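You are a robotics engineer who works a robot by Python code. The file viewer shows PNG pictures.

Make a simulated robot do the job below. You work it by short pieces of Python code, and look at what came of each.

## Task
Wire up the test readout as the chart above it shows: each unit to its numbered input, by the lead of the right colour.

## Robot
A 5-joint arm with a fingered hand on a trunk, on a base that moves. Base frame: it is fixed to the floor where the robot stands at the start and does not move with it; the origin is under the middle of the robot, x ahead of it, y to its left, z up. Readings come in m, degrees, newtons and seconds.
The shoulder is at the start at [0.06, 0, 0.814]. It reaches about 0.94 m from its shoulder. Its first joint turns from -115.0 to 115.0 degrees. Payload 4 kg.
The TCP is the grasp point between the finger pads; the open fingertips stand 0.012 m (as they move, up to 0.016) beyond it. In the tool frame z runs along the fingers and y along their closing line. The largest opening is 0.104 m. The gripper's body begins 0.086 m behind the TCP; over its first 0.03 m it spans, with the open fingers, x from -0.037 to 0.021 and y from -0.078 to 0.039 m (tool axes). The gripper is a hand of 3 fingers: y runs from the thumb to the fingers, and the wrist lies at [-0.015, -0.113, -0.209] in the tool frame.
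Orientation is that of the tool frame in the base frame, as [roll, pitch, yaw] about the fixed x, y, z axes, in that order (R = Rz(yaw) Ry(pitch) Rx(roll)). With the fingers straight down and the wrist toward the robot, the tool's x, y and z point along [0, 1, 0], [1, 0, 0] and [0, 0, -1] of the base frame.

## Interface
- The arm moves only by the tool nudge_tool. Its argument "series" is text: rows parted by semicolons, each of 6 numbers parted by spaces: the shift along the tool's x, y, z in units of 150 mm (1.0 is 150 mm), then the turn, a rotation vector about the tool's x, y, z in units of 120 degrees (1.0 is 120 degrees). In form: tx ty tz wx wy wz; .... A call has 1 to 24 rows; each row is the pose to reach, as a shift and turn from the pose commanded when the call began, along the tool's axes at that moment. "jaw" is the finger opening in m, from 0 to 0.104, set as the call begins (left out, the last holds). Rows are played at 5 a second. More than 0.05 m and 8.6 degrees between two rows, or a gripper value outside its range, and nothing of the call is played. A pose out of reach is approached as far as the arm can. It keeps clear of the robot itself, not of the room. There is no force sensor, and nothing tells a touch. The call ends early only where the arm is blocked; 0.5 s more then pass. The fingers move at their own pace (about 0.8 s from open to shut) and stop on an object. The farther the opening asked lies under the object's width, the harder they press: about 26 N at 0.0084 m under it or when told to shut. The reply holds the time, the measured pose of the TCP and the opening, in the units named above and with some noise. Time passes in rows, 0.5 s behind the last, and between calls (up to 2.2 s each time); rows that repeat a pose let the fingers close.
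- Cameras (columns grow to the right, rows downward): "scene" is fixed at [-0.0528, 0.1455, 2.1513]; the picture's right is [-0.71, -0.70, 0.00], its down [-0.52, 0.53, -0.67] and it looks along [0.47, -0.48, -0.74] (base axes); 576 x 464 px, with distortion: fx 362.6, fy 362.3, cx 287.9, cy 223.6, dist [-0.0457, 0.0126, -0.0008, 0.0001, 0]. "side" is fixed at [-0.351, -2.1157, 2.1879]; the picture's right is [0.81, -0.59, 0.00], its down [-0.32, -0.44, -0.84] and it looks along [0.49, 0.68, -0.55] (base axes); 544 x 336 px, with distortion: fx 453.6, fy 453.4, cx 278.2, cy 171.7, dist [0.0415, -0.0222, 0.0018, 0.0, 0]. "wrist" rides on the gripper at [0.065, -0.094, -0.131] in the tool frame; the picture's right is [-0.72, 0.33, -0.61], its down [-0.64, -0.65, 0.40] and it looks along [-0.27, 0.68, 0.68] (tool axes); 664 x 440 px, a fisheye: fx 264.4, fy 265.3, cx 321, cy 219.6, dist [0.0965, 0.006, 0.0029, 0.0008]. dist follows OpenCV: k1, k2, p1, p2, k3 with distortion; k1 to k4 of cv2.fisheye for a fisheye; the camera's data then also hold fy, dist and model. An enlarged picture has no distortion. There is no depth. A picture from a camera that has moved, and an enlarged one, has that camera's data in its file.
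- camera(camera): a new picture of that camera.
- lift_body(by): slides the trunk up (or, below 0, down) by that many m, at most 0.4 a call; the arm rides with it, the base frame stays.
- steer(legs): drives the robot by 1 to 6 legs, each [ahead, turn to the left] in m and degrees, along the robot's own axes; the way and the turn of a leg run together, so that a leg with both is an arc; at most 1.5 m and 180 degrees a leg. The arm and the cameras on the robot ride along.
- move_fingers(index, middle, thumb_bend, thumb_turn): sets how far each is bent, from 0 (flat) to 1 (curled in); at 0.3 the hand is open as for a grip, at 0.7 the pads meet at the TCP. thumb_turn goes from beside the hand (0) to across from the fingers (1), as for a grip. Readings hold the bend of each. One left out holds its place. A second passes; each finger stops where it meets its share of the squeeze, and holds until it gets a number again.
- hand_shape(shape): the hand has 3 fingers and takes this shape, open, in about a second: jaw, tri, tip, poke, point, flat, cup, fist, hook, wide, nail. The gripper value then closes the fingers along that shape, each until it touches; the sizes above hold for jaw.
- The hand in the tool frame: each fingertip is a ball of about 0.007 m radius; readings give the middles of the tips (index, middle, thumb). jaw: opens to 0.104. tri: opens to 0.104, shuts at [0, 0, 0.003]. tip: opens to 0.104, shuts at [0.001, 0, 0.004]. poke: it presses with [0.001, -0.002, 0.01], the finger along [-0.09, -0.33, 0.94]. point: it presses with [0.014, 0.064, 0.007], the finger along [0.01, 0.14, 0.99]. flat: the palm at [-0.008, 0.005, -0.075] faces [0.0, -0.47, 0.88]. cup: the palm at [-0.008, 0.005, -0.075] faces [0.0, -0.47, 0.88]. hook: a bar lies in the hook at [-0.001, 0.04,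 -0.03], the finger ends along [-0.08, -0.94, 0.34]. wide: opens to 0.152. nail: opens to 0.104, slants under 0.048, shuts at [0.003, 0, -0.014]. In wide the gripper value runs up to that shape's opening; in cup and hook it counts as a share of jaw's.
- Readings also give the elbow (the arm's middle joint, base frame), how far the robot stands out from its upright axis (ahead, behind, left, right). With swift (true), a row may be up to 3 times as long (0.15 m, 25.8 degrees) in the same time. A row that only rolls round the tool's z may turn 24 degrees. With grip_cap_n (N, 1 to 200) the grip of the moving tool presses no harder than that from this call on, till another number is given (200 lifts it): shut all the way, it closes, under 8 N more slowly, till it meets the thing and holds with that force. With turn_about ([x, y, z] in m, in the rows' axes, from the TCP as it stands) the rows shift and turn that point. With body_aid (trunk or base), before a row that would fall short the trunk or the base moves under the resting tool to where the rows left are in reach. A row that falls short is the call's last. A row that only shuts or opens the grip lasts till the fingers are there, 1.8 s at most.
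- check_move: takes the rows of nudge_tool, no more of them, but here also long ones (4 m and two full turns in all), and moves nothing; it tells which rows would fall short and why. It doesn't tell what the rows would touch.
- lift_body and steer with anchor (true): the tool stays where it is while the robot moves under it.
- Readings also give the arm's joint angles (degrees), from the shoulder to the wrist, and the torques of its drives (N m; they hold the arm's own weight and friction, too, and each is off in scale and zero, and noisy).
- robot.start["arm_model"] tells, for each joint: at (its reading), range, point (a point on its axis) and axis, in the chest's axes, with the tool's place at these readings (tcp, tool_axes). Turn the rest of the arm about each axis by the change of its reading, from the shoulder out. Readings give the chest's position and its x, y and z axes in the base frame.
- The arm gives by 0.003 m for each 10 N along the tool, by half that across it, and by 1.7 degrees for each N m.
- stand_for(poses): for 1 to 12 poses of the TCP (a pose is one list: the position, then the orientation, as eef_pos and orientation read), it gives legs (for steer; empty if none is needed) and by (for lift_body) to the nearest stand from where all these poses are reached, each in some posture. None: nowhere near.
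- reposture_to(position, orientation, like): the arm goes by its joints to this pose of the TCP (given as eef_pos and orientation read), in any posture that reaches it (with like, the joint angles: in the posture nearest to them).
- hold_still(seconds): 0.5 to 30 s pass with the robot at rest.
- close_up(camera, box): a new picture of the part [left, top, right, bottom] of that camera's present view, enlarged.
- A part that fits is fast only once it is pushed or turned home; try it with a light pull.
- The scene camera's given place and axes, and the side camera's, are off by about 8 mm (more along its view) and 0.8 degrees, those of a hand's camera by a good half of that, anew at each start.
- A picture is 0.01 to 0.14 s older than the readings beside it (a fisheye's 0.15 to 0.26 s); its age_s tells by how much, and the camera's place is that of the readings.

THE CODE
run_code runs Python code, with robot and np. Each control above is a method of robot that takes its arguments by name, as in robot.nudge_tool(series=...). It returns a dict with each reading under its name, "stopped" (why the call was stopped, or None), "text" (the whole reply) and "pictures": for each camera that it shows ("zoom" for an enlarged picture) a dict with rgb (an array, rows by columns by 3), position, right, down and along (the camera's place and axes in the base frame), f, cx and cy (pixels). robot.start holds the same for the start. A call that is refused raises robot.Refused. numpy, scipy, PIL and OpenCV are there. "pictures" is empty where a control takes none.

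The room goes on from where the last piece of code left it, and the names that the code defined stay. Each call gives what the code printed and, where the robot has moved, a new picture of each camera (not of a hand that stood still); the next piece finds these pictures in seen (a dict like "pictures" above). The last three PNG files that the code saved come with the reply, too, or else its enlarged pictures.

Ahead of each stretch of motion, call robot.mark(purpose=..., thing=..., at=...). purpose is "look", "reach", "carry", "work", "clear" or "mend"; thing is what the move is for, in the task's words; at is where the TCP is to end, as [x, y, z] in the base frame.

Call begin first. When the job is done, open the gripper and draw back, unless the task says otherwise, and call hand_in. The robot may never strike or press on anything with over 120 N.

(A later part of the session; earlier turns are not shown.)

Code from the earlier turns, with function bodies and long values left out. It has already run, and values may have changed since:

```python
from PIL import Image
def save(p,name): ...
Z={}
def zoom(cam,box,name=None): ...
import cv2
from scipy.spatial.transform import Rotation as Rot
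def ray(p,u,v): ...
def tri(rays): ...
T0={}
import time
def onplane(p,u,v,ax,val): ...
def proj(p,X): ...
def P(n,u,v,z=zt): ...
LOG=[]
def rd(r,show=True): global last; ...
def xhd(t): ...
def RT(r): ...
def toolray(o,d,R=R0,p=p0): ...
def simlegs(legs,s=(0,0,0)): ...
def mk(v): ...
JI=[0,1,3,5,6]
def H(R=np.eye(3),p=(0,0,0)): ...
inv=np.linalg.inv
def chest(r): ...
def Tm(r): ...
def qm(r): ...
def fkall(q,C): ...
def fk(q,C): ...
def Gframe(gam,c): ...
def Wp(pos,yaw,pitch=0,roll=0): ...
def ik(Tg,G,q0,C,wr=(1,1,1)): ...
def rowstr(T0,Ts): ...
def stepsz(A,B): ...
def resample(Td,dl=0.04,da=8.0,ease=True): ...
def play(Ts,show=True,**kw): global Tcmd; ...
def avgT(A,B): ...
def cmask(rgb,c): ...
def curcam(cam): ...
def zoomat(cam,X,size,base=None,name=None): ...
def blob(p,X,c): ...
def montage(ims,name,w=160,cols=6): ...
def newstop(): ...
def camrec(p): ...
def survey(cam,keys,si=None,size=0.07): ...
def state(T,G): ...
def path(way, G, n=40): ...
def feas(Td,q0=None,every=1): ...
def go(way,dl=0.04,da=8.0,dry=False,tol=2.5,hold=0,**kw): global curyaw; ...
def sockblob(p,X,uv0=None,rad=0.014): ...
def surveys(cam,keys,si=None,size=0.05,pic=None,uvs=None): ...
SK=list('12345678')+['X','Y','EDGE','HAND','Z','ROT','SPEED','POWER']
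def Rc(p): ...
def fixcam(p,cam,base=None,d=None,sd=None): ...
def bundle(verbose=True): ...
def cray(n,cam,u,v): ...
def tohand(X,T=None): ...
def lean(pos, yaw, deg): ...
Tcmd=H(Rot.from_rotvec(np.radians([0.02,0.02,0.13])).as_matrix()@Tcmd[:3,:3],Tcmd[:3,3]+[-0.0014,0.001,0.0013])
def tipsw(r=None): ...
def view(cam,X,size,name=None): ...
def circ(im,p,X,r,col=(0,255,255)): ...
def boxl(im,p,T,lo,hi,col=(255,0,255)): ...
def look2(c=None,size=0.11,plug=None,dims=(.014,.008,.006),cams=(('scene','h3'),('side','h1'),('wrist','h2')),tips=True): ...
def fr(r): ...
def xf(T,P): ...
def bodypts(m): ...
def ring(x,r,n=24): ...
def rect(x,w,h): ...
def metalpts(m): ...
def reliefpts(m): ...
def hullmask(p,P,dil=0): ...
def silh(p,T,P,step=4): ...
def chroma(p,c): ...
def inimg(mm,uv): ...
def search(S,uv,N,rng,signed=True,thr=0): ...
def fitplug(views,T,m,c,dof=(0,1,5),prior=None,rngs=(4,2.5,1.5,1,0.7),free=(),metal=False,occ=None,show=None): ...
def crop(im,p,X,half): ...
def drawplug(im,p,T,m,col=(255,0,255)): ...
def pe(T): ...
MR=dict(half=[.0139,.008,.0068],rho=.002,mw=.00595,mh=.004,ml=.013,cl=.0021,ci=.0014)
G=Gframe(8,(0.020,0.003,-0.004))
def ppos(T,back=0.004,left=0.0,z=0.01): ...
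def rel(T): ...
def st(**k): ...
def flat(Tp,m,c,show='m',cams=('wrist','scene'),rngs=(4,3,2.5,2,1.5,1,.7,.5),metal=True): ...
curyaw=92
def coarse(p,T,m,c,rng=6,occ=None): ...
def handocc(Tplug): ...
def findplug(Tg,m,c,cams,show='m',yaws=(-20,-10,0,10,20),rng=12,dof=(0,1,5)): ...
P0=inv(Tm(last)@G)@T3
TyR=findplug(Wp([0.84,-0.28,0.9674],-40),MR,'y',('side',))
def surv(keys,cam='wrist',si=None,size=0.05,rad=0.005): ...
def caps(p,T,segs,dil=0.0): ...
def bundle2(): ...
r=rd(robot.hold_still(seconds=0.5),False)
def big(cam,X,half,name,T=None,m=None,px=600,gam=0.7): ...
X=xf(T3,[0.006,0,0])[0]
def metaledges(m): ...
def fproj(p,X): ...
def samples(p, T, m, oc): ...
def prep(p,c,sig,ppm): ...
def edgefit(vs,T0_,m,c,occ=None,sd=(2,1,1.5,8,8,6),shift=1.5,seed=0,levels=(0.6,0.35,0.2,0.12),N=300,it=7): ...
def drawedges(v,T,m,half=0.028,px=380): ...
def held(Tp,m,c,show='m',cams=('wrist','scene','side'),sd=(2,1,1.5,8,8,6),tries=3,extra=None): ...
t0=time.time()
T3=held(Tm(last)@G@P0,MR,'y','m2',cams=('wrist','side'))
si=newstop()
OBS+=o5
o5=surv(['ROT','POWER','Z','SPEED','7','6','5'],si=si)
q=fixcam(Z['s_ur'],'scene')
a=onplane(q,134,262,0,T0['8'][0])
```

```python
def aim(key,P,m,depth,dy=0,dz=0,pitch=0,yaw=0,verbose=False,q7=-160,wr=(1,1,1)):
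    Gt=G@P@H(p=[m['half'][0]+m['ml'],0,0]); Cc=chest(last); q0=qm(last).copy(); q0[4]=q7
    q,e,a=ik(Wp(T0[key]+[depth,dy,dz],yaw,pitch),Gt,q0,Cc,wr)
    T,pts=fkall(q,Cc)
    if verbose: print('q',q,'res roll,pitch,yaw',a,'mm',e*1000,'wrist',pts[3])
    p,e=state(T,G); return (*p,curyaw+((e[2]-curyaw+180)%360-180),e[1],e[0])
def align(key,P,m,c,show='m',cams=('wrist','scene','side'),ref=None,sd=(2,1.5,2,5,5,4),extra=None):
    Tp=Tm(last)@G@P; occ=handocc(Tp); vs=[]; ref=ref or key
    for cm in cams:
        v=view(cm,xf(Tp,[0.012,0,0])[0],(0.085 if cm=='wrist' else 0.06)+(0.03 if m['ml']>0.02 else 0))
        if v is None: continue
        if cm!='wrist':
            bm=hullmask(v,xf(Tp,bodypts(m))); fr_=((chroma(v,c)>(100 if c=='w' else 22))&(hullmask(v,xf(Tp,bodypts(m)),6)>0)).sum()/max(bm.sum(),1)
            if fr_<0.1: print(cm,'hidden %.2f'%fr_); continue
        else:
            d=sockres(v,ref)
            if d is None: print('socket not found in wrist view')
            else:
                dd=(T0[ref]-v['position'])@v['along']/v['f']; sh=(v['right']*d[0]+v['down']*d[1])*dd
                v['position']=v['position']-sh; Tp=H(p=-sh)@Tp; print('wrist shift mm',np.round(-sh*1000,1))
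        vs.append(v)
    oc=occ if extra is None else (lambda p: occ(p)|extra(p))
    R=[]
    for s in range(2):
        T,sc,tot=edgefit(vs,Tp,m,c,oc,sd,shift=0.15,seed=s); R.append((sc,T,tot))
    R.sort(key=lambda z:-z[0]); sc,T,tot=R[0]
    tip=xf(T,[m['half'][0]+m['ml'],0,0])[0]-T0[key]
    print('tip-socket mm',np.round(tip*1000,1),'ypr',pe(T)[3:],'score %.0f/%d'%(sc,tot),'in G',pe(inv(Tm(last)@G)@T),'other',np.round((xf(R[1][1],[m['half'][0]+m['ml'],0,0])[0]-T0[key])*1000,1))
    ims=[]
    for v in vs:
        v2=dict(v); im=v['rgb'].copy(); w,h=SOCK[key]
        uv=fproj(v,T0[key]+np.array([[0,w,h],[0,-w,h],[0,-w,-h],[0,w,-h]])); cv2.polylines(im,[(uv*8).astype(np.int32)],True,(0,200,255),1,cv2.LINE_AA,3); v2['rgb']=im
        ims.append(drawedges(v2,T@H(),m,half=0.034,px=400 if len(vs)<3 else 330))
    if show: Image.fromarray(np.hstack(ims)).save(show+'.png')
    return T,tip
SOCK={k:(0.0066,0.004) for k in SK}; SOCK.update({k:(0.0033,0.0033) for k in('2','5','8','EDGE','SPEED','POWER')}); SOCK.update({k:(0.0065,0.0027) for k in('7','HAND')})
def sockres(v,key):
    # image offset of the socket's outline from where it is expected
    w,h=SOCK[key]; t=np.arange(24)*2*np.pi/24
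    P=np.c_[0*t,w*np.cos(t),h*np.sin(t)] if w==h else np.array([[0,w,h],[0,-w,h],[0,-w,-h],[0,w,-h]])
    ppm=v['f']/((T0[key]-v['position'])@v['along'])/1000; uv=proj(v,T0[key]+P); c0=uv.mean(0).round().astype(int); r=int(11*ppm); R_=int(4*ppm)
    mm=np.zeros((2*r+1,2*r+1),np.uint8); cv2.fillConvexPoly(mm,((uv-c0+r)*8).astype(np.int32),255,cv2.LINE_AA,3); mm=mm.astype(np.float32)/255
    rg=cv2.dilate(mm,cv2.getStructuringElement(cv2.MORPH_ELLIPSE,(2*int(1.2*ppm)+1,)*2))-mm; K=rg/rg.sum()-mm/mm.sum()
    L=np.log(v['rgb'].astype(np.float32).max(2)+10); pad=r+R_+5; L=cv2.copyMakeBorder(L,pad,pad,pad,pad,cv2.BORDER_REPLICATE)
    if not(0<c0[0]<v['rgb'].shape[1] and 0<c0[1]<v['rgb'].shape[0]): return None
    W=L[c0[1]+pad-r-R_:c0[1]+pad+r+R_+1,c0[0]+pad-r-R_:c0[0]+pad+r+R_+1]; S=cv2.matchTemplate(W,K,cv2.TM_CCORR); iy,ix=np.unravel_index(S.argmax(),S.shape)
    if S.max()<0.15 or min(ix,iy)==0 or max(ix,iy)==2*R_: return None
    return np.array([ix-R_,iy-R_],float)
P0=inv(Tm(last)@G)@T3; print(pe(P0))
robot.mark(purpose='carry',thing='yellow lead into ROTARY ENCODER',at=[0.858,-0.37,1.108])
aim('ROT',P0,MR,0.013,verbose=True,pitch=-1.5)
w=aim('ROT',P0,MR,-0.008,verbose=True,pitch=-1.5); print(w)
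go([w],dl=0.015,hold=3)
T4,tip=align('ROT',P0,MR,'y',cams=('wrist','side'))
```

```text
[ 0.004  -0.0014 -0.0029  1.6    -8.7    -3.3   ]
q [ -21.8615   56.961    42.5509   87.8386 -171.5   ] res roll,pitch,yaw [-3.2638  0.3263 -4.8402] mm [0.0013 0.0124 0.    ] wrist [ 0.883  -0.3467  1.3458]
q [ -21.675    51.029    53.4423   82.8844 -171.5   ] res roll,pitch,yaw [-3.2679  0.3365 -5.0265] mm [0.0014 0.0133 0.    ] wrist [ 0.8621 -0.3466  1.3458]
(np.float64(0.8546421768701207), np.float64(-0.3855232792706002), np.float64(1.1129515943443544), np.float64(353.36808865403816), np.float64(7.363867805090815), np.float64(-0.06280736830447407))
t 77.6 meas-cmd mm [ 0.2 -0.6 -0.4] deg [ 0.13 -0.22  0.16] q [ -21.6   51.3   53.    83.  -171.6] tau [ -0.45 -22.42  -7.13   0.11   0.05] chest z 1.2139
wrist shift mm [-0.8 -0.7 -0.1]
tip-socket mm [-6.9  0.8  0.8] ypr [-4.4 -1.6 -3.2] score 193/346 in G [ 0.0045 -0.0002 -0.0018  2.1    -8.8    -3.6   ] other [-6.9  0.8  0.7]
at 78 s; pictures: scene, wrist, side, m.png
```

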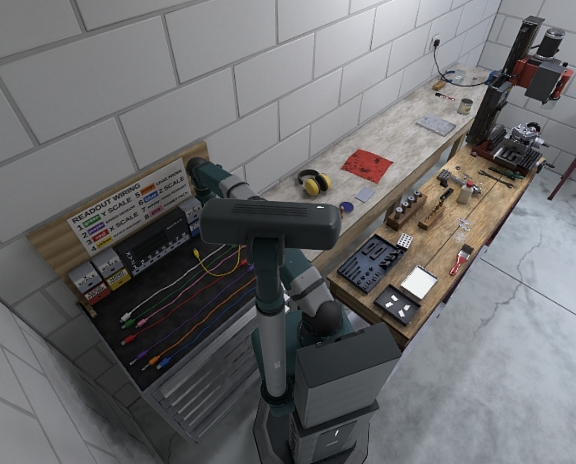

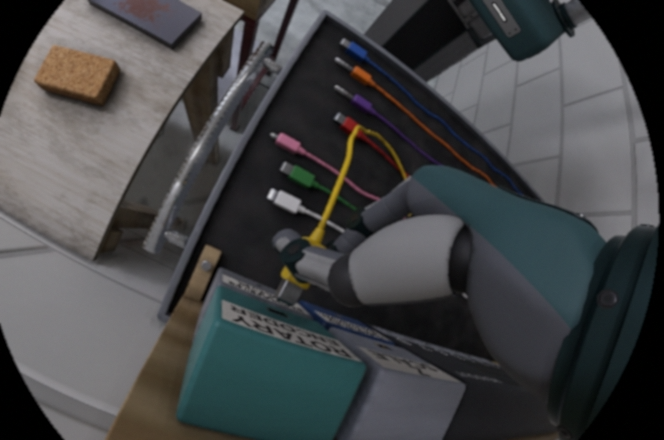

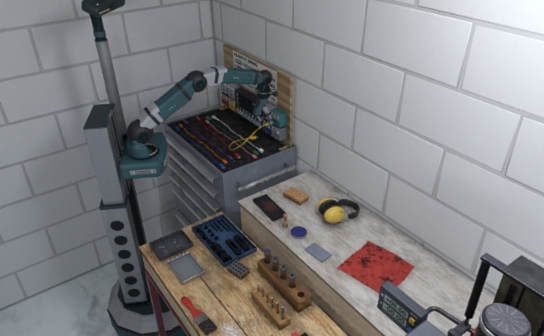

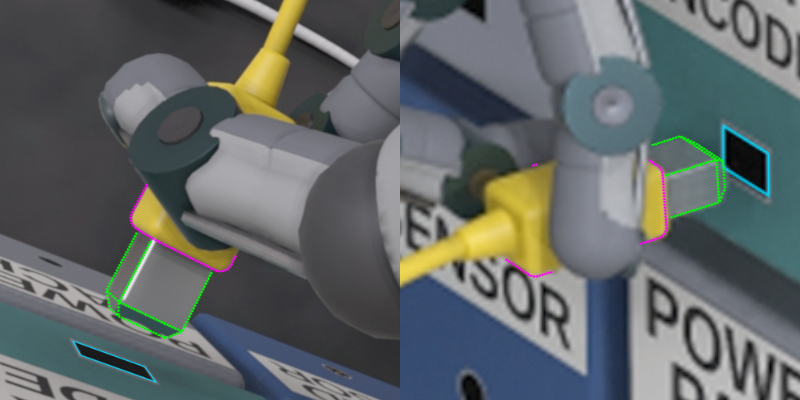

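```python
def slide(*ds,dl=0.003,hold=2,**kw):
    Ts=[];T=Tcmd.copy()
    for d in ds:
        d=np.array(d,float); n=max(1,int(np.ceil(np.linalg.norm(d)/dl)))
        Ts+=[H(p=d*(i+1)/n)@T for i in range(n)]; T=Ts[-1]
    return play(Ts+[T]*hold,**kw)
robot.mark(purpose='work',thing='push yellow plug into ROTARY ENCODER',at=[0.858,-0.37,1.108])
P0=inv(Tm(last)@G)@T4
slide((0.003,-0.0008,-0.0007),(0.010,0,0)); fr(last)
T4,tip=align('ROT',P0,MR,'y',cams=('wrist','side'),ref='Z')
```

```text
t 79.4 meas-cmd mm [-0.6 -1.3  1. ] deg [ 0.11 -0.32  0.06] q [ -21.6   54.7   46.9   85.6 -171.5] tau [ -0.86 -22.45  -7.21  -0.27  -0.03] chest z 1.2139
79.4 [0.75, 1.0, 0.76, 0.8] 0.0163 [[5.0, -1.5, -4.5], [-10.2, 29.0, -49.0], [37.6, 3.7, -4.7]] None
socket not found in wrist view
tip-socket mm [ 4.3  1.  -0.6] ypr [-4.3 -0.8 -2. ] score 151/342 in G [ 0.0036  0.0013 -0.0036  2.3    -7.9    -2.3   ] other [ 4.3  1.  -0.6]
at 79 s; pictures: scene, wrist, side, m.png
```

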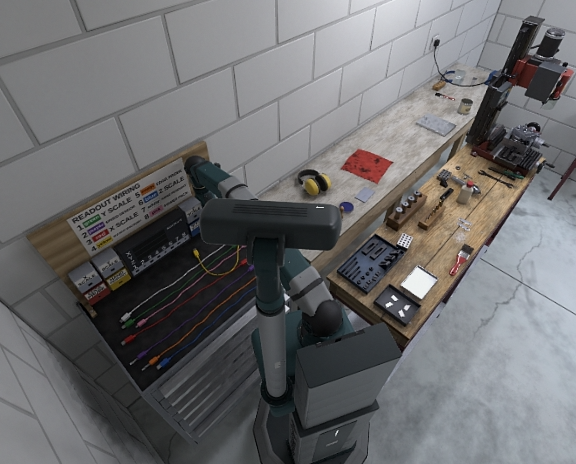

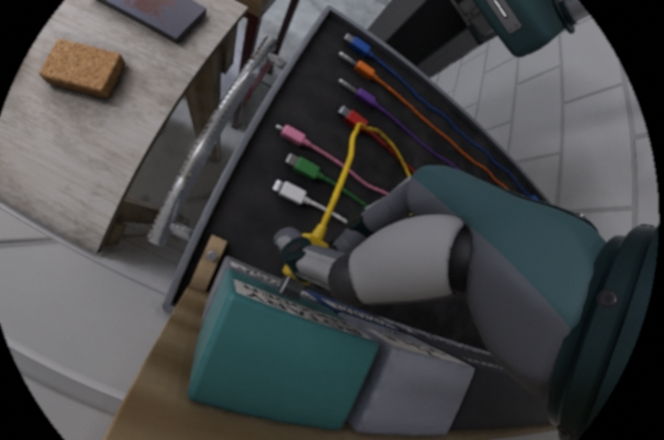

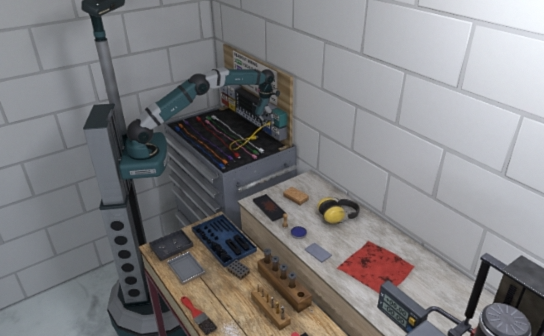

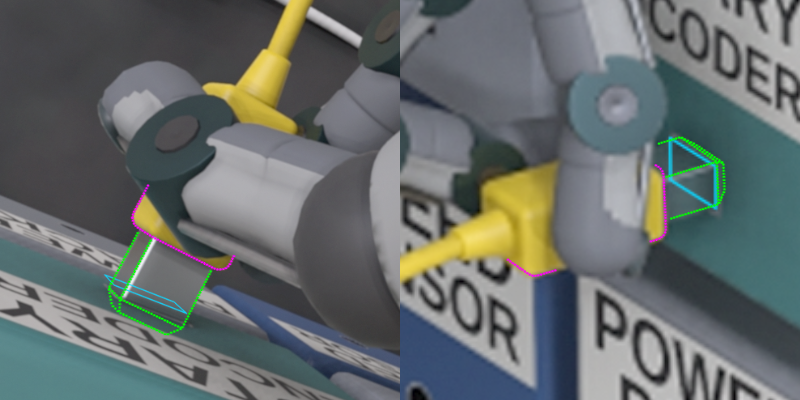

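```python
slide((0.006,0,0),dl=0.002); fr(last)
T4,tip=align('ROT',P0,MR,'y',cams=('wrist','side'),ref='Z',sd=(3,1.5,2,5,5,4))
```

```text
t 80.9 meas-cmd mm [ 1.2 -0.8 -1.5] deg [ 0.13 -0.22  0.16] q [ -21.7   56.7   43.4   87.2 -171.5] tau [ -0.26 -22.92  -7.1    0.17   0.07] chest z 1.2139
80.9 [0.75, 1.0, 0.77, 0.78] 0.0183 [[5.0, -1.5, -4.5], [-10.2, 29.0, -49.0], [38.0, 4.3, -4.9]] None
socket not found in wrist view
side hidden 0.00
tip-socket mm [ 8.1  0.1 -4.2] ypr [-2.   2.1 -7.9] score 16/178 in G [-0.0002 -0.0016 -0.0038  4.5    -5.     -8.6   ] other [ 8.1  0.1 -4.1]
at 81 s; pictures: scene, wrist, side, m.png
```

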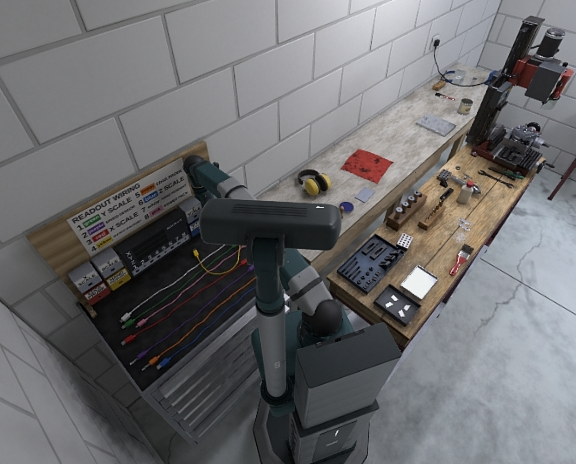

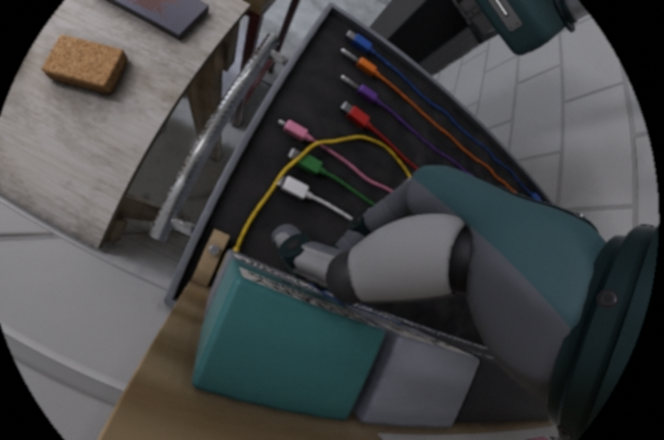

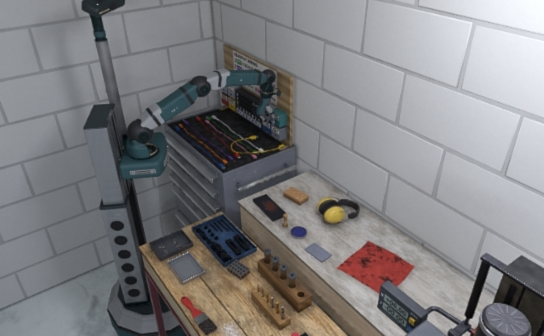

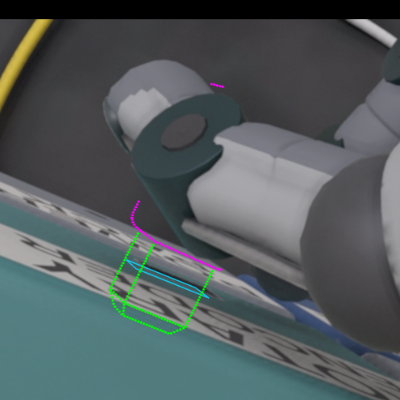

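```python
view('side',np.array([0.83,-0.34,1.0]),0.3,'d1')
for l in LOG[-14:]: print(l['time_s'],l['bend'],l['finger_gap'],np.round(xhd(l['fingertips'])*1000,1).tolist())
```

```text
59.0 [0.75, 1.0, 0.8, 0.77] 0.0188 [[6.3, 0.3, -4.9], [-10.2, 29.0, -49.0], [38.5, 1.3, -5.2]]
60.1 [0.75, 1.0, 0.8, 0.77] 0.0188 [[6.5, 0.1, -5.3], [-10.2, 29.0, -49.0], [38.5, 1.3, -5.2]]
61.3 [0.75, 1.0, 0.73, 0.8] 0.0161 [[5.0, -1.5, -4.5], [-10.2, 29.0, -49.0], [35.3, 0.8, -5.8]]
61.8 [0.75, 1.0, 0.74, 0.8] 0.0163 [[5.0, -1.5, -4.5], [-10.2, 29.0, -49.0], [36.0, 1.3, -5.8]]
62.3 [0.75, 1.0, 0.75, 0.8] 0.0163 [[5.0, -1.5, -4.5], [-10.2, 29.0, -49.0], [36.0, 1.3, -5.8]]
64.2 [0.75, 1.0, 0.75, 0.8] 0.0165 [[5.0, -1.5, -4.5], [-10.2, 29.0, -49.0], [36.0, 1.3, -5.8]]
67.1 [0.75, 1.0, 0.75, 0.8] 0.0165 [[5.0, -1.5, -4.5], [-10.2, 29.0, -49.0], [36.0, 1.3, -5.8]]
69.3 [0.75, 1.0, 0.75, 0.8] 0.0165 [[5.0, -1.5, -4.5], [-10.2, 29.0, -49.0], [37.3, 3.1, -5.3]]
72.4 [0.75, 1.0, 0.75, 0.8] 0.0165 [[5.0, -1.5, -4.5], [-10.2, 29.0, -49.0], [35.6, 2.3, -5.3]]
75.5 [0.75, 1.0, 0.75, 0.8] 0.0165 [[5.0, -1.5, -4.5], [-10.2, 29.0, -49.0], [35.6, 2.3, -5.3]]
76.0 [0.75, 1.0, 0.75, 0.8] 0.0165 [[5.0, -1.5, -4.5], [-10.2, 29.0, -49.0], [35.6, 2.3, -5.3]]
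77.6 [0.75, 1.0, 0.75, 0.8] 0.0165 [[5.0, -1.5, -4.5], [-10.2, 29.0, -49.0], [35.6, 2.3, -5.3]]
79.4 [0.75, 1.0, 0.76, 0.8] 0.0163 [[5.0, -1.5, -4.5], [-10.2, 29.0, -49.0], [37.6, 3.7, -4.7]]
80.9 [0.75, 1.0, 0.77, 0.78] 0.0183 [[5.0, -1.5, -4.5], [-10.2, 29.0, -49.0], [38.0, 4.3, -4.9]]
at 81 s; pictures: d1.png
```

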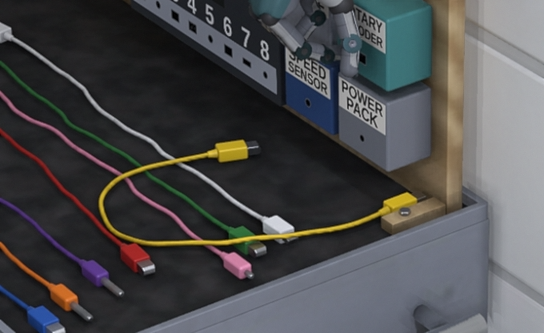

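```python
robot.mark(purpose='reach',thing='yellow lead, other plug',at=[0.84,-0.25,0.965])
TyR=findplug(TyR,MR,'y',('side',),yaws=(0,))
st(index=0.757,thumb_bend=0.748,thumb_turn=0.62)
p_,e_=state(Tcmd,G); yw=pe(TyR)[3]%360
go([(p_[0]-0.035,p_[1]+0.005,p_[2]-0.002,351.5),(0.825,-0.32,1.07,342),(*ppos(TyR,back=0.02,z=0.045),yw)],dl=0.03,hold=3); fr(last)
TyR=findplug(TyR,MR,'y',('wrist','side'),yaws=(0,)); print(rel(TyR))
```

```text
found [  0.8474  -0.2441   0.9674 -19.7      0.       0.    ] err 0.00
81.8 [0.75, 1.0, 0.79, 0.78] 0.0187 [[5.8, -2.3, -5.0], [-10.2, 29.0, -49.0], [39.1, 1.3, -5.3]] None
    [ -0.29 -22.51  -7.43   0.18   0.04]
t 84.3 meas-cmd mm [ 1.6 -1.5 -0.5] deg [-0.09 -0.17 -0.1 ] q [ -36.    49.8   74.2   55.8 -144. ] tau [ -1.06 -20.46  -6.77   0.12   0.1 ] chest z 1.2139
84.3 [0.75, 1.0, 0.8, 0.77] 0.0193 [[5.8, -2.3, -5.0], [-10.2, 29.0, -49.0], [41.0, 1.2, -5.4]] None
found [  0.8575  -0.245    0.9674 -19.2      0.       0.    ] err 0.20
[[-20.5, 10.0, 45.5], [-49.3, 30.5, 89.4], [-29.2, -24.3, 45.9]]
at 84 s; pictures: scene, wrist, side, m.png
```

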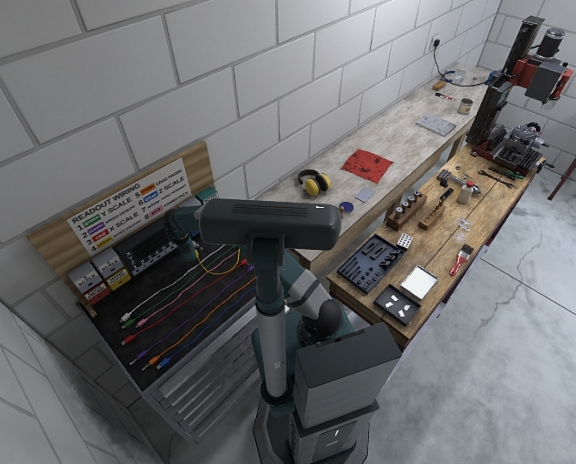

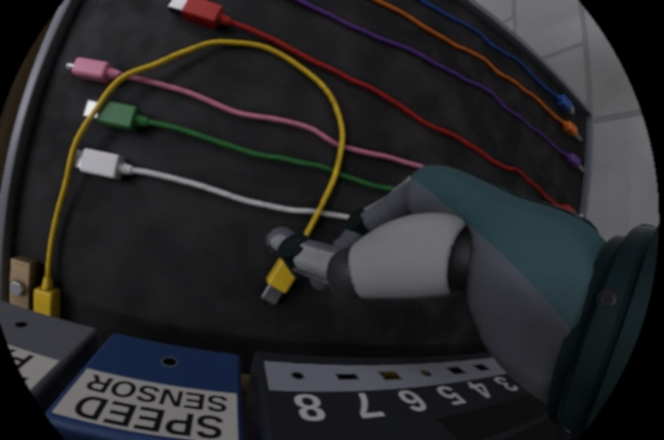

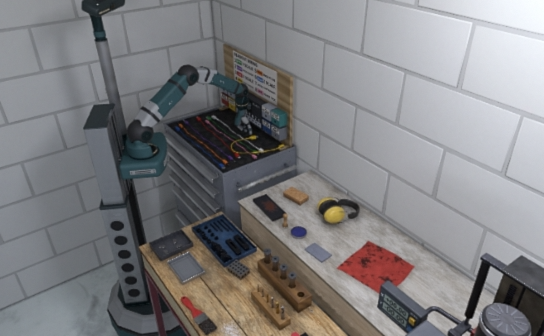

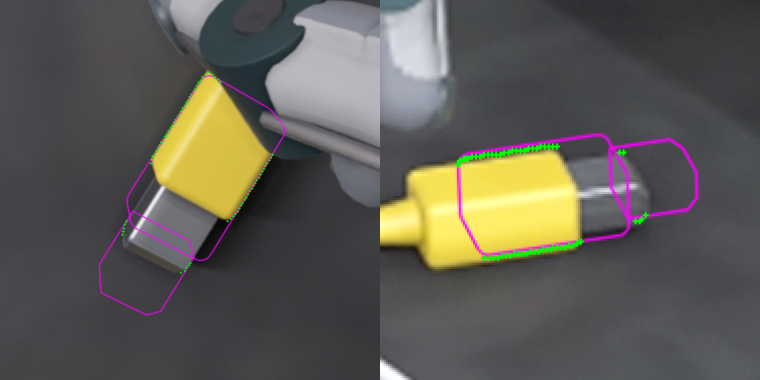

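```python
def flat(Tp,m,c,show='m',cams=('wrist','side'),sd=(2.5,2.5,0.3,0.5,0.5,5),tries=2):
    occ=handocc(Tp); vs=[]
    for cm in cams:
        v=view(cm,xf(Tp,[0.005,0,0])[0],(0.075 if cm=='wrist' else 0.05)+(0.02 if m['ml']>0.02 else 0))
        if v is None: continue
        bm=hullmask(v,xf(Tp,bodypts(m))); fr_=((chroma(v,c)>(100 if c=='w' else 22))&(hullmask(v,xf(Tp,bodypts(m)),6)>0)).sum()/max(bm.sum(),1)
        if fr_<0.12 and cm!='wrist': print(cm,'hidden'); continue
        vs.append(v)
    R=[]
    for s in range(tries):
        T,sc,tot=edgefit(vs,Tp,m,c,occ,sd,shift=1.0,seed=s,levels=(1.0,0.5,0.25,0.12)); R.append((sc,T,tot,[(v['cx'],v['cy'],v.get('shift')) for v in vs]))
    R.sort(key=lambda z:-z[0]); sc,T,tot,sh=R[0]
    for v,q in zip(vs,sh): v['cx'],v['cy']=q[:2]
    print('plug',pe(T),'score %.0f/%d'%(sc,tot),[np.round(q[2],1) for q in sh if q[2] is not None])
    if show: Image.fromarray(np.hstack([drawedges(v,T,m,px=300) for v in vs])).save(show+'.png')
    return T
TyR=flat(Wp([0.8474,-0.2441,0.9674],-19.7),MR,'y'); print(rel(TyR))
go([(*ppos(TyR,back=0.004,left=0.001,z=0.03),pe(TyR)[3]%360)],dry=True)
```

```text
plug [  0.8497  -0.2422   0.9673 -19.3      0.1     -0.2   ] score 301/485 [array([-0.6,  1.1])]
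[[-12.3, 9.8, 45.5], [-41.1, 30.2, 89.4], [-20.9, -24.5, 45.9]]
rows 1 worst mm 1.2777834105008223e-09 deg 0.007101135932191622 qmin [ -35.6817   53.8769   69.1375   56.9834 -144.8213] qmax [ -35.6817   53.8769   69.1375   56.9834 -144.8213] qend [ -35.6817   53.8769   69.1375   56.9834 -144.8213]
at 84 s; pictures: m.png
```

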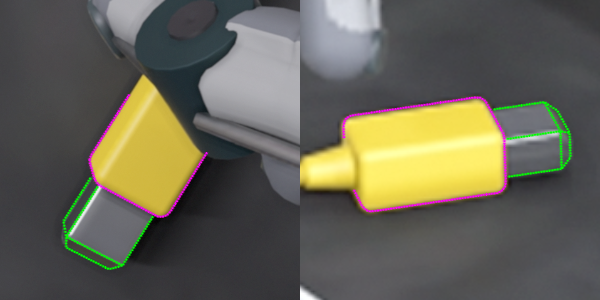

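```python
def sync(a=1.0):
    global Tcmd
    Tcmd=Tcmd.copy(); Tcmd[:3,3]+=a*(Tm(last)[:3,3]-Tcmd[:3,3])
sync(); yw=pe(TyR)[3]%360
go([(*ppos(TyR,back=0.005,left=0.0018,z=0.024),yw),(*ppos(TyR,back=0.004,left=0.0015,z=0.0088),yw)],dl=0.006,hold=2); fr(last); print(rel(TyR))
T2=flat(TyR,MR,'y','m1'); print(rel(T2))
```

```text
t 86.4 meas-cmd mm [-0.9  0.6 -0.4] deg [-0.05 -0.09  0.1 ] q [ -35.7   55.9   69.1   55.  -144.8] tau [ -0.05 -22.29  -6.21   0.02   0.03] chest z 1.2139
86.4 [0.75, 1.0, 0.8, 0.77] 0.0195 [[5.8, -2.3, -5.0], [-10.2, 29.0, -49.0], [41.0, 1.2, -5.4]] None
[[2.1, 15.1, 9.4], [-26.8, 35.1, 53.3], [-6.1, -19.3, 9.8]]
plug [  0.8487  -0.2417   0.9672 -19.3      0.1     -0.3   ] score 220/364 [array([0.3, 0.7])]
[[3.2, 14.8, 9.4], [-25.8, 34.8, 53.3], [-5.0, -19.5, 9.8]]
at 86 s; pictures: scene, wrist, side, m1.png
```

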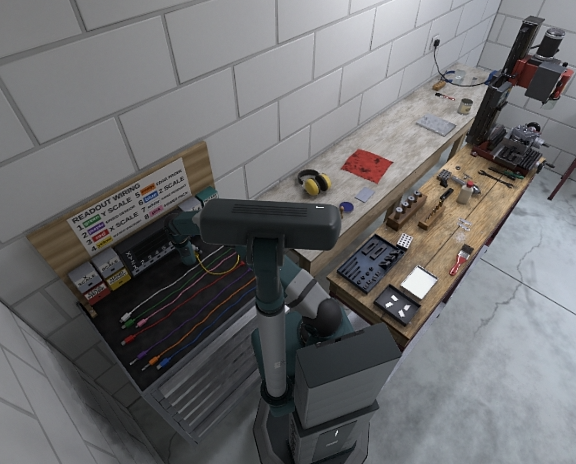

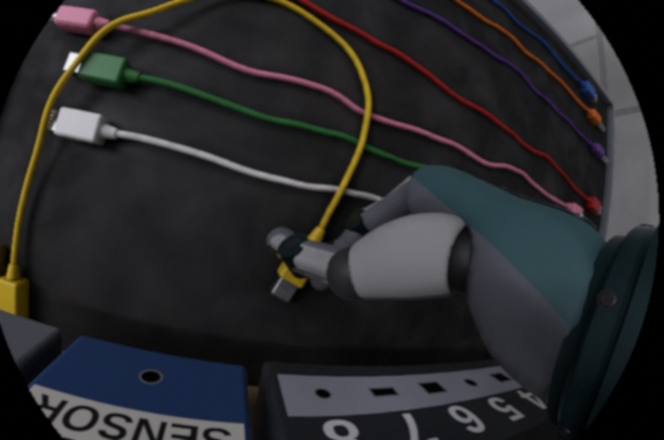

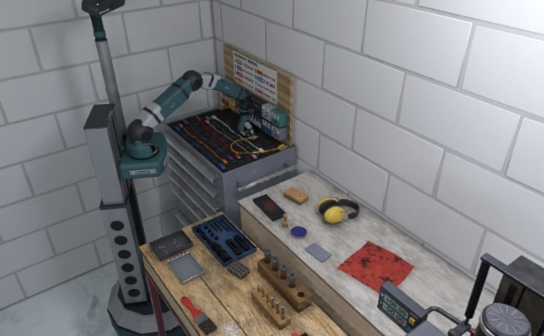

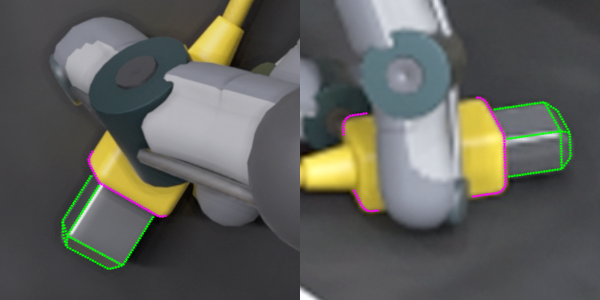

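```python
def tpic(): return zoom('wrist',[255,205,385,325])
REF=tpic(); save(REF,'w1.png')
def tshift(p=None):
    p=p or tpic(); g=lambda a: np.log(a['rgb'].astype(np.float32).mean(2)+10); A=g(REF);B=g(p); out=[]
    for (x0,y0,x1,y1),dist in(((110,130,270,260),0.142),((470,90,590,200),0.155)):
        M=cv2.matchTemplate(B,A[y0:y1,x0:x1],cv2.TM_CCOEFF_NORMED); iy,ix=np.unravel_index(M.argmax(),M.shape); du,dv=(np.array([ix-x0,iy-y0]))/REF['f']*dist*1000
        out.append(np.round([-0.72*du-0.64*dv,0.63*du-0.76*dv,M.max()],2))
    return out
st(thumb_turn=0.77); p=tpic(); save(p,'w2.png'); print(tshift(p))
```

```text
87.7 [0.75, 1.0, 0.7, 0.82] 0.0124 [[6.0, -0.1, -3.8], [-10.2, 29.0, -49.0], [32.2, -5.3, -6.1]] None
    [ -0.54 -20.46  -5.98   0.29   0.04]
[array([-5.25, -8.87,  0.75]), array([ -1.07, -20.14,   0.8 ])]
at 88 s; pictures: scene, wrist, side, w1.png, w2.png
```

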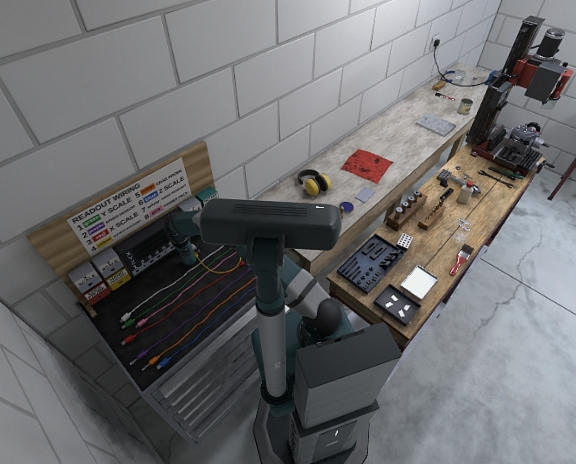

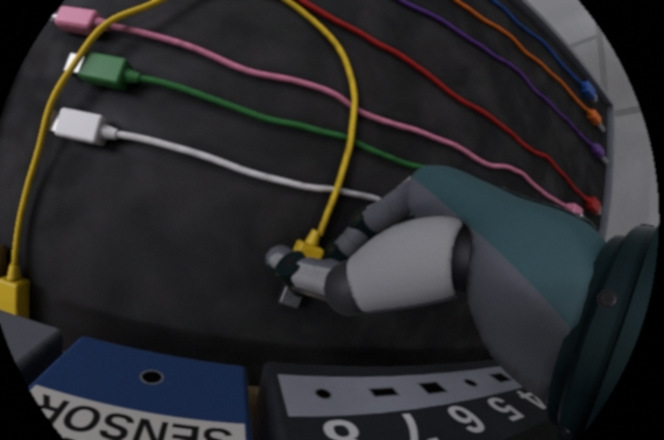

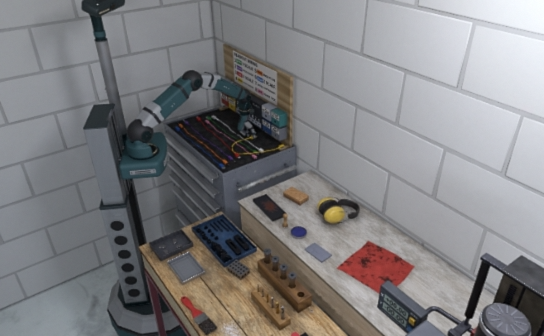

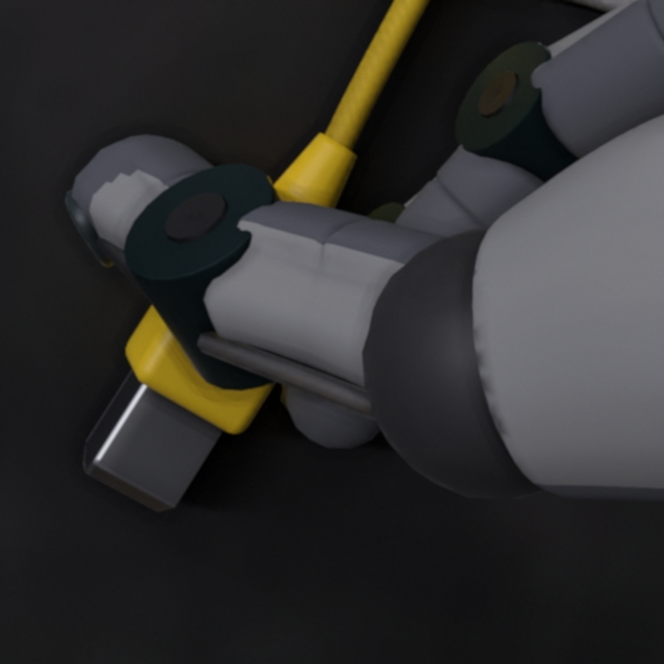

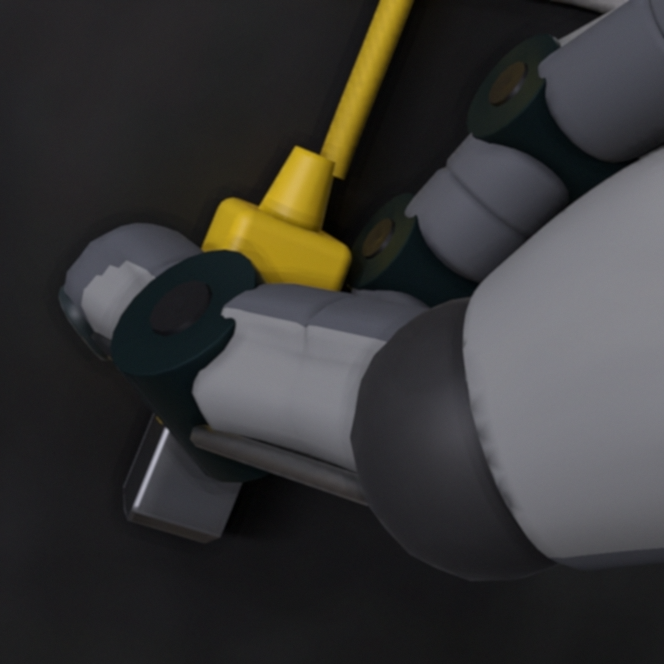

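```python
ims=[]
for i in range(4):
    r=rd(robot.hold_still(seconds=0.5),False); fr(r); p=tpic(); print('    ',np.array(r['joint torques'])[JI],tshift(p)[0],p['age_s']); ims.append(p['rgb'])
montage([(255*(i/255.)**0.7).astype(np.uint8) for i in ims],'m',w=280,cols=4)
```

```text
88.2 [0.76, 1.0, 0.76, 0.81] 0.0161 [[4.9, -1.9, -6.8], [-10.2, 29.0, -49.0], [33.4, 6.5, -2.6]] None
     [ -1.03 -18.97  -5.43   0.28   0.1 ] [-4.48  0.11  0.91] 0.17
88.8 [0.78, 1.0, 0.84, 0.84] 0.0207 [[3.3, -3.2, -13.5], [-10.2, 29.0, -49.0], [34.9, 8.8, -2.2]] None
     [ -1.37 -18.81  -5.23   0.13   0.04] [-3.53  6.01  0.86] 0.174
89.3 [0.78, 1.0, 0.85, 0.84] 0.0207 [[3.3, -3.2, -13.5], [-10.2, 29.0, -49.0], [34.9, 8.8, -2.2]] None
     [ -1.48 -18.94  -5.15   0.11   0.04] [-3.51  5.71  0.84] 0.181
89.8 [0.78, 1.0, 0.86, 0.84] 0.0207 [[3.3, -3.2, -13.5], [-10.2, 29.0, -49.0], [34.9, 8.8, -2.2]] None
     [ -1.39 -19.12  -5.25   0.13   0.05] [-3.43  5.64  0.83] 0.189
at 90 s; pictures: scene, wrist, side, m.png
```

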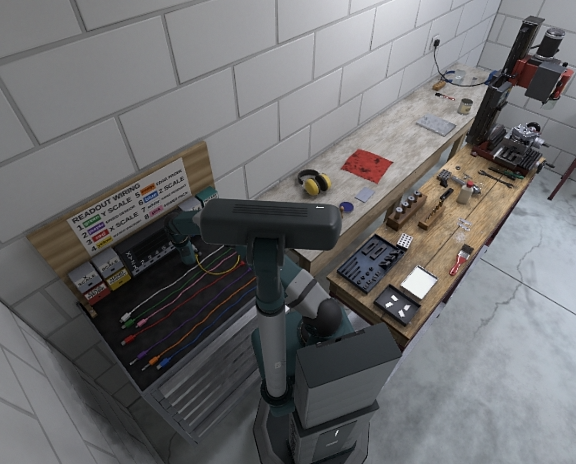

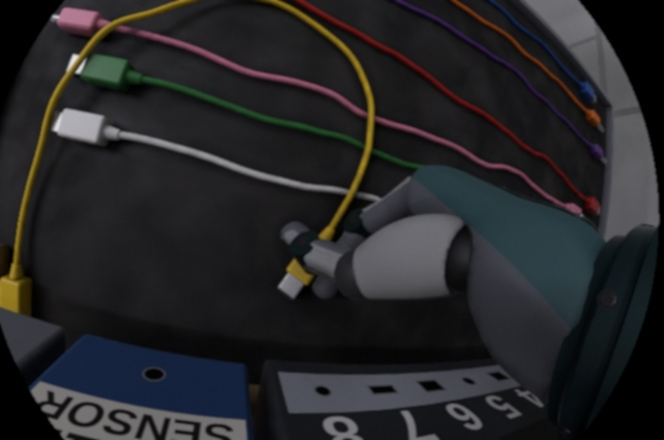

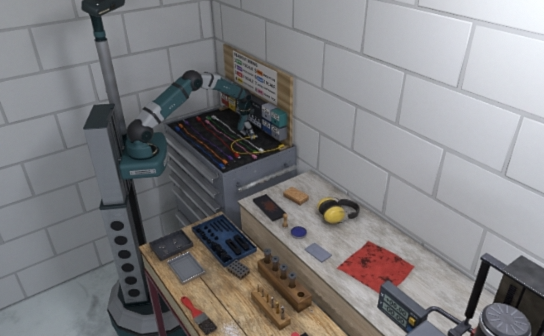

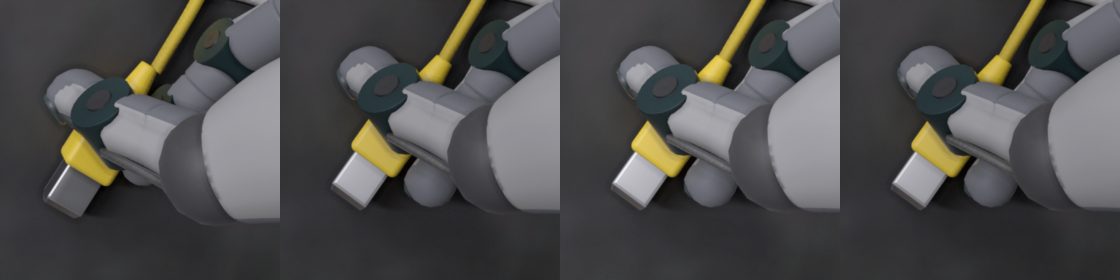

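```python
robot.mark(purpose='mend',thing='yellow lead: pinch again',at=[0.84,-0.225,0.967])
slide((0,0,0.002),hold=0)
st(index=0.75,thumb_bend=0.74,thumb_turn=0.60)
r=rd(robot.hold_still(seconds=1.0),False); fr(r); print(tshift()[0])
TyR=flat(T2,MR,'y','m1',sd=(3,3,.3,.5,.5,8)); print(rel(TyR))
```

```text
t 90.3 meas-cmd mm [-0.2 -0.6  1.9] deg [-0.09  0.05 -0.  ] q [ -35.7   55.7   69.    55.4 -144.9] tau [ -1.05 -20.71  -5.49   0.05   0.1 ] chest z 1.2139
91.5 [0.75, 1.0, 0.76, 0.64] 0.0332 [[5.6, -1.9, -6.2], [-10.2, 29.0, -49.0], [53.3, -1.3, -11.5]] None
    [ -0.26 -21.63  -6.7    0.1    0.04]
92.5 [0.75, 1.0, 0.79, 0.7] 0.0263 [[5.7, -1.2, -5.7], [-10.2, 29.0, -49.0], [46.7, 3.8, -7.3]] None
[5.44 3.   0.92]
plug [  0.8461  -0.2398   0.9671 -16.1      0.5     -0.4   ] score 216/373 [array([-0.4,  1.1])]
[[5.3, 13.3, 11.2], [-21.6, 34.5, 54.5], [-7.6, -26.0, 12.8]]
at 92 s; pictures: scene, wrist, side, m1.png
```

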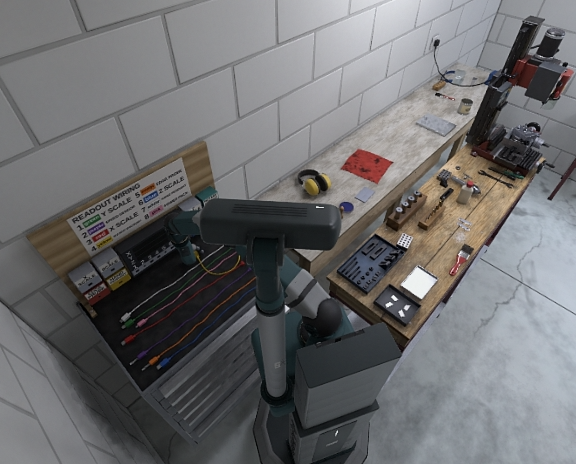

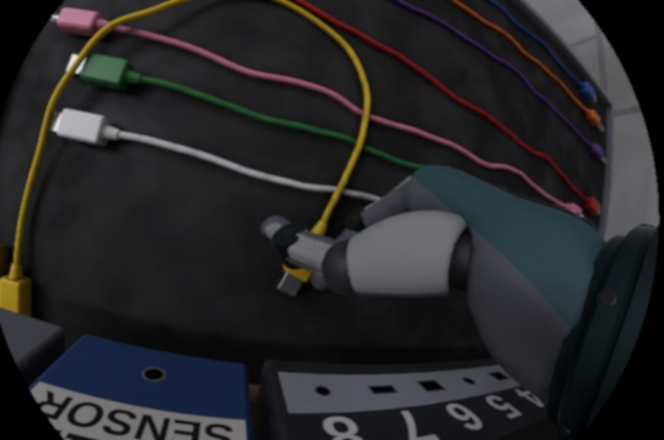

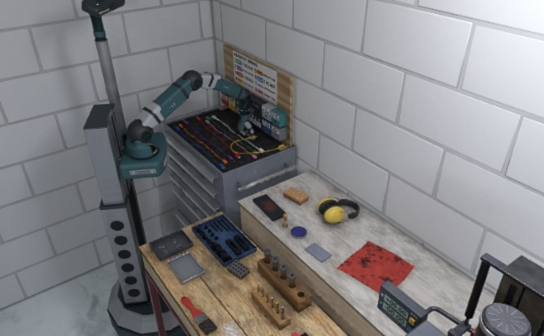

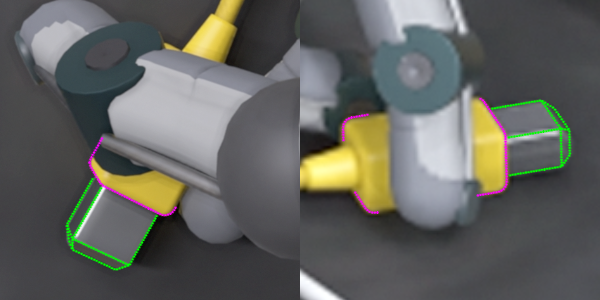

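```python
sync(); yw=pe(TyR)[3]%360
go([(*ppos(TyR,back=0.0035,left=0.0,z=0.0098),yw)],dl=0.003,hold=0)
st(thumb_bend=0.745,thumb_turn=0.675)
r=rd(robot.hold_still(seconds=0.6),False); fr(r); print(tshift()[0],rel(TyR))
st(thumb_turn=0.77); ims=[]; p=tpic(); print(tshift(p)[0]); ims.append(p['rgb'])
for i in range(2):
    r=rd(robot.hold_still(seconds=0.6),False); fr(r); p=tpic(); print('    ',np.array(r['joint torques'])[JI],tshift(p)[0]); ims.append(p['rgb'])
montage([(255*(i/255.)**0.7).astype(np.uint8) for i in ims],'m',w=280,cols=4)
```

```text
t 93.1 meas-cmd mm [1.1 1.6 0.8] deg [0. 0. 0.] q [ -35.7   54.8   70.7   54.5 -148. ] tau [  0.12 -20.82  -6.57   0.02   0.02] chest z 1.2139
94.0 [0.75, 1.0, 0.81, 0.78] 0.0183 [[5.7, -1.2, -5.7], [-10.2, 29.0, -49.0], [39.0, 1.1, -4.9]] None
    [ -0.18 -21.51  -6.54   0.09   0.04]
94.6 [0.75, 1.0, 0.81, 0.78] 0.0183 [[5.7, -1.2, -5.7], [-10.2, 29.0, -49.0], [39.0, 1.1, -4.9]] None
[-0.82 -0.31  0.92] [[3.4, 15.0, 11.8], [-24.8, 34.7, 55.1], [-3.6, -17.6, 11.0]]
95.9 [0.75, 1.0, 0.69, 0.81] 0.0121 [[5.9, -0.2, -4.4], [-10.2, 29.0, -49.0], [31.7, -4.9, -5.2]] None
    [ -0.69 -20.31  -5.87   0.31   0.02]
[-5.77 -8.99  0.73]
96.5 [0.77, 1.0, 0.77, 0.81] 0.0204 [[4.0, -4.5, -11.4], [-10.2, 29.0, -49.0], [35.0, 8.5, -1.8]] None
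     [ -0.79 -20.2   -5.81   0.     0.07] [-4.5   5.69  0.87]
97.1 [0.72, 1.0, 0.66, 0.8] 0.0201 [[5.0, 2.0, 1.7], [-10.2, 29.0, -49.0], [36.1, -10.1, -10.1]] None
     [ -1.1  -19.79  -5.48   0.21  -0.01] [-5.05 -9.62  0.71]
at 97 s; pictures: scene, wrist, side, m.png
```

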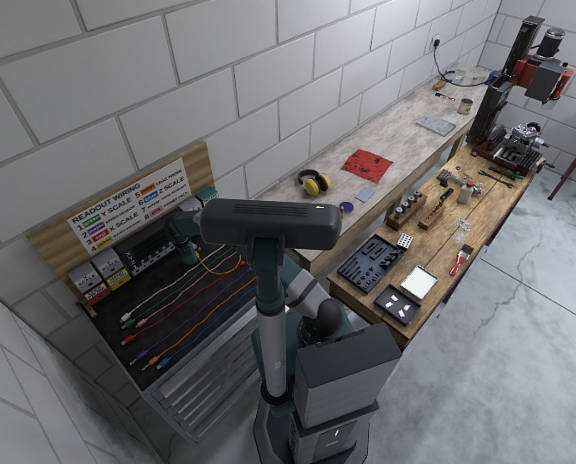

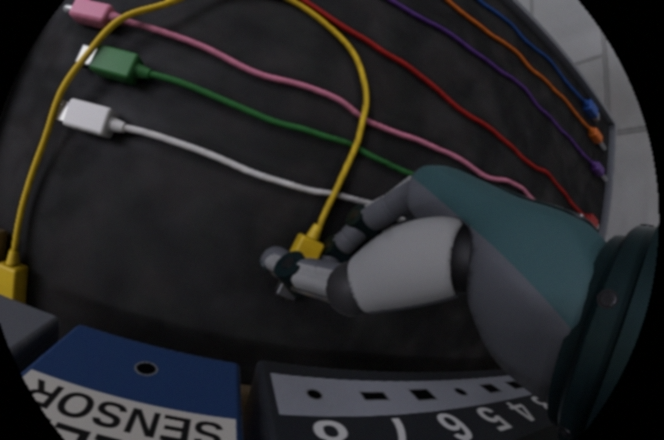

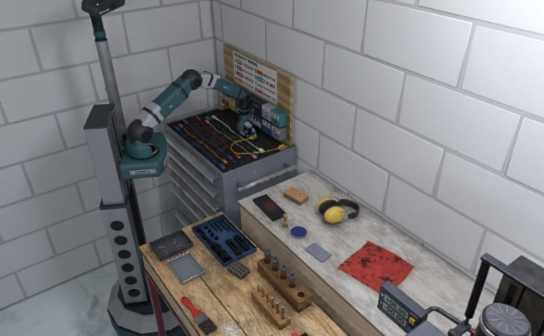

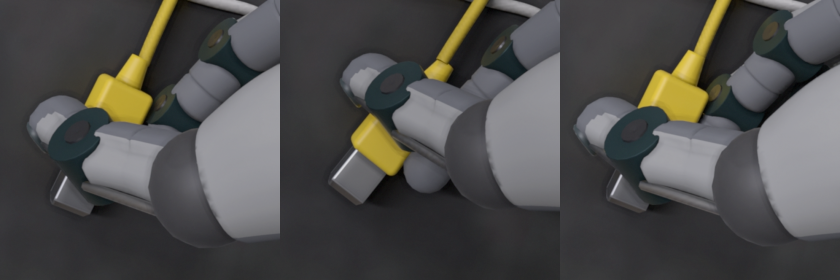

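```python
st(index=0.743,thumb_bend=0.74,thumb_turn=0.60)
r=rd(robot.hold_still(seconds=1.2),False); fr(r); print(tshift()[0])
TyR=flat(TyR,MR,'y','m1',sd=(3,3,.3,.5,.5,8)); print(rel(TyR))
```

```text
98.3 [0.74, 1.0, 0.79, 0.81] 0.0154 [[6.5, -0.3, -3.4], [-10.2, 29.0, -49.0], [35.7, 7.9, -3.5]] None
    [  0.29 -20.92  -5.71   0.08   0.08]
99.5 [0.74, 1.0, 0.8, 0.81] 0.0154 [[6.8, -0.2, -3.9], [-10.2, 29.0, -49.0], [35.7, 7.9, -3.5]] None
[-2.54  2.08  0.65]
plug [  0.838  -0.236   0.967 -14.9     0.5    -0.4  ] score 175/350 [array([0.5, 1. ])]
[[10.4, 10.8, 12.0], [-16.2, 31.9, 57.1], [-2.2, -16.4, 11.6]]
at 99 s; pictures: scene, wrist, side, m1.png
```

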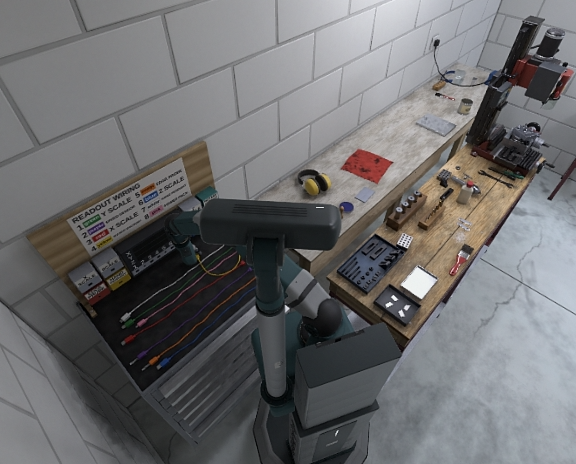

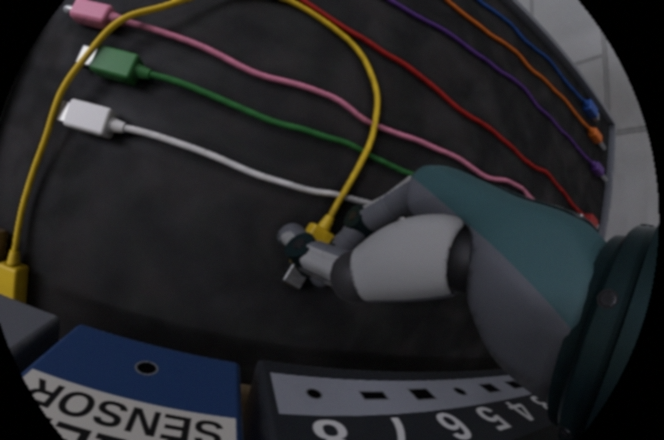

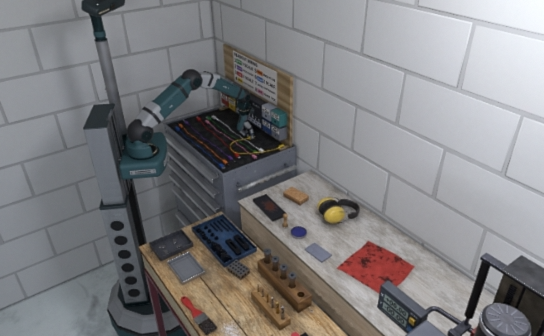

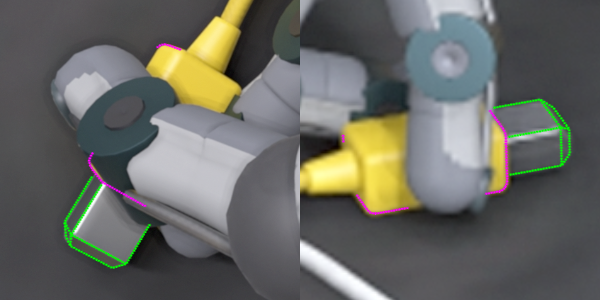

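```python
st(thumb_bend=0.73,thumb_turn=0.60)
r=rd(robot.hold_still(seconds=1.0),False); fr(r); print(tshift()[0])
TyR=flat(TyR,MR,'y','m1',sd=(3,3,.3,.5,.5,8)); print(rel(TyR))
```

```text
100.6 [0.74, 1.0, 0.78, 0.69] 0.0278 [[5.1, -1.0, -2.9], [-10.2, 29.0, -49.0], [47.4, 1.2, -7.5]] None
    [ -0.24 -21.67  -6.59   0.08   0.  ]
101.6 [0.74, 1.0, 0.78, 0.7] 0.0269 [[5.1, -1.0, -2.9], [-10.2, 29.0, -49.0], [46.2, 1.9, -7.6]] None
[5.21 1.58 0.92]
plug [  0.8394  -0.2371   0.9669 -15.       0.7     -0.5   ] score 138/263 [array([0.3, 0.9])]
[[9.9, 12.9, 10.7], [-17.8, 32.4, 56.8], [0.6, -27.2, 15.4]]
at 102 s; pictures: scene, wrist, side, m1.png
```

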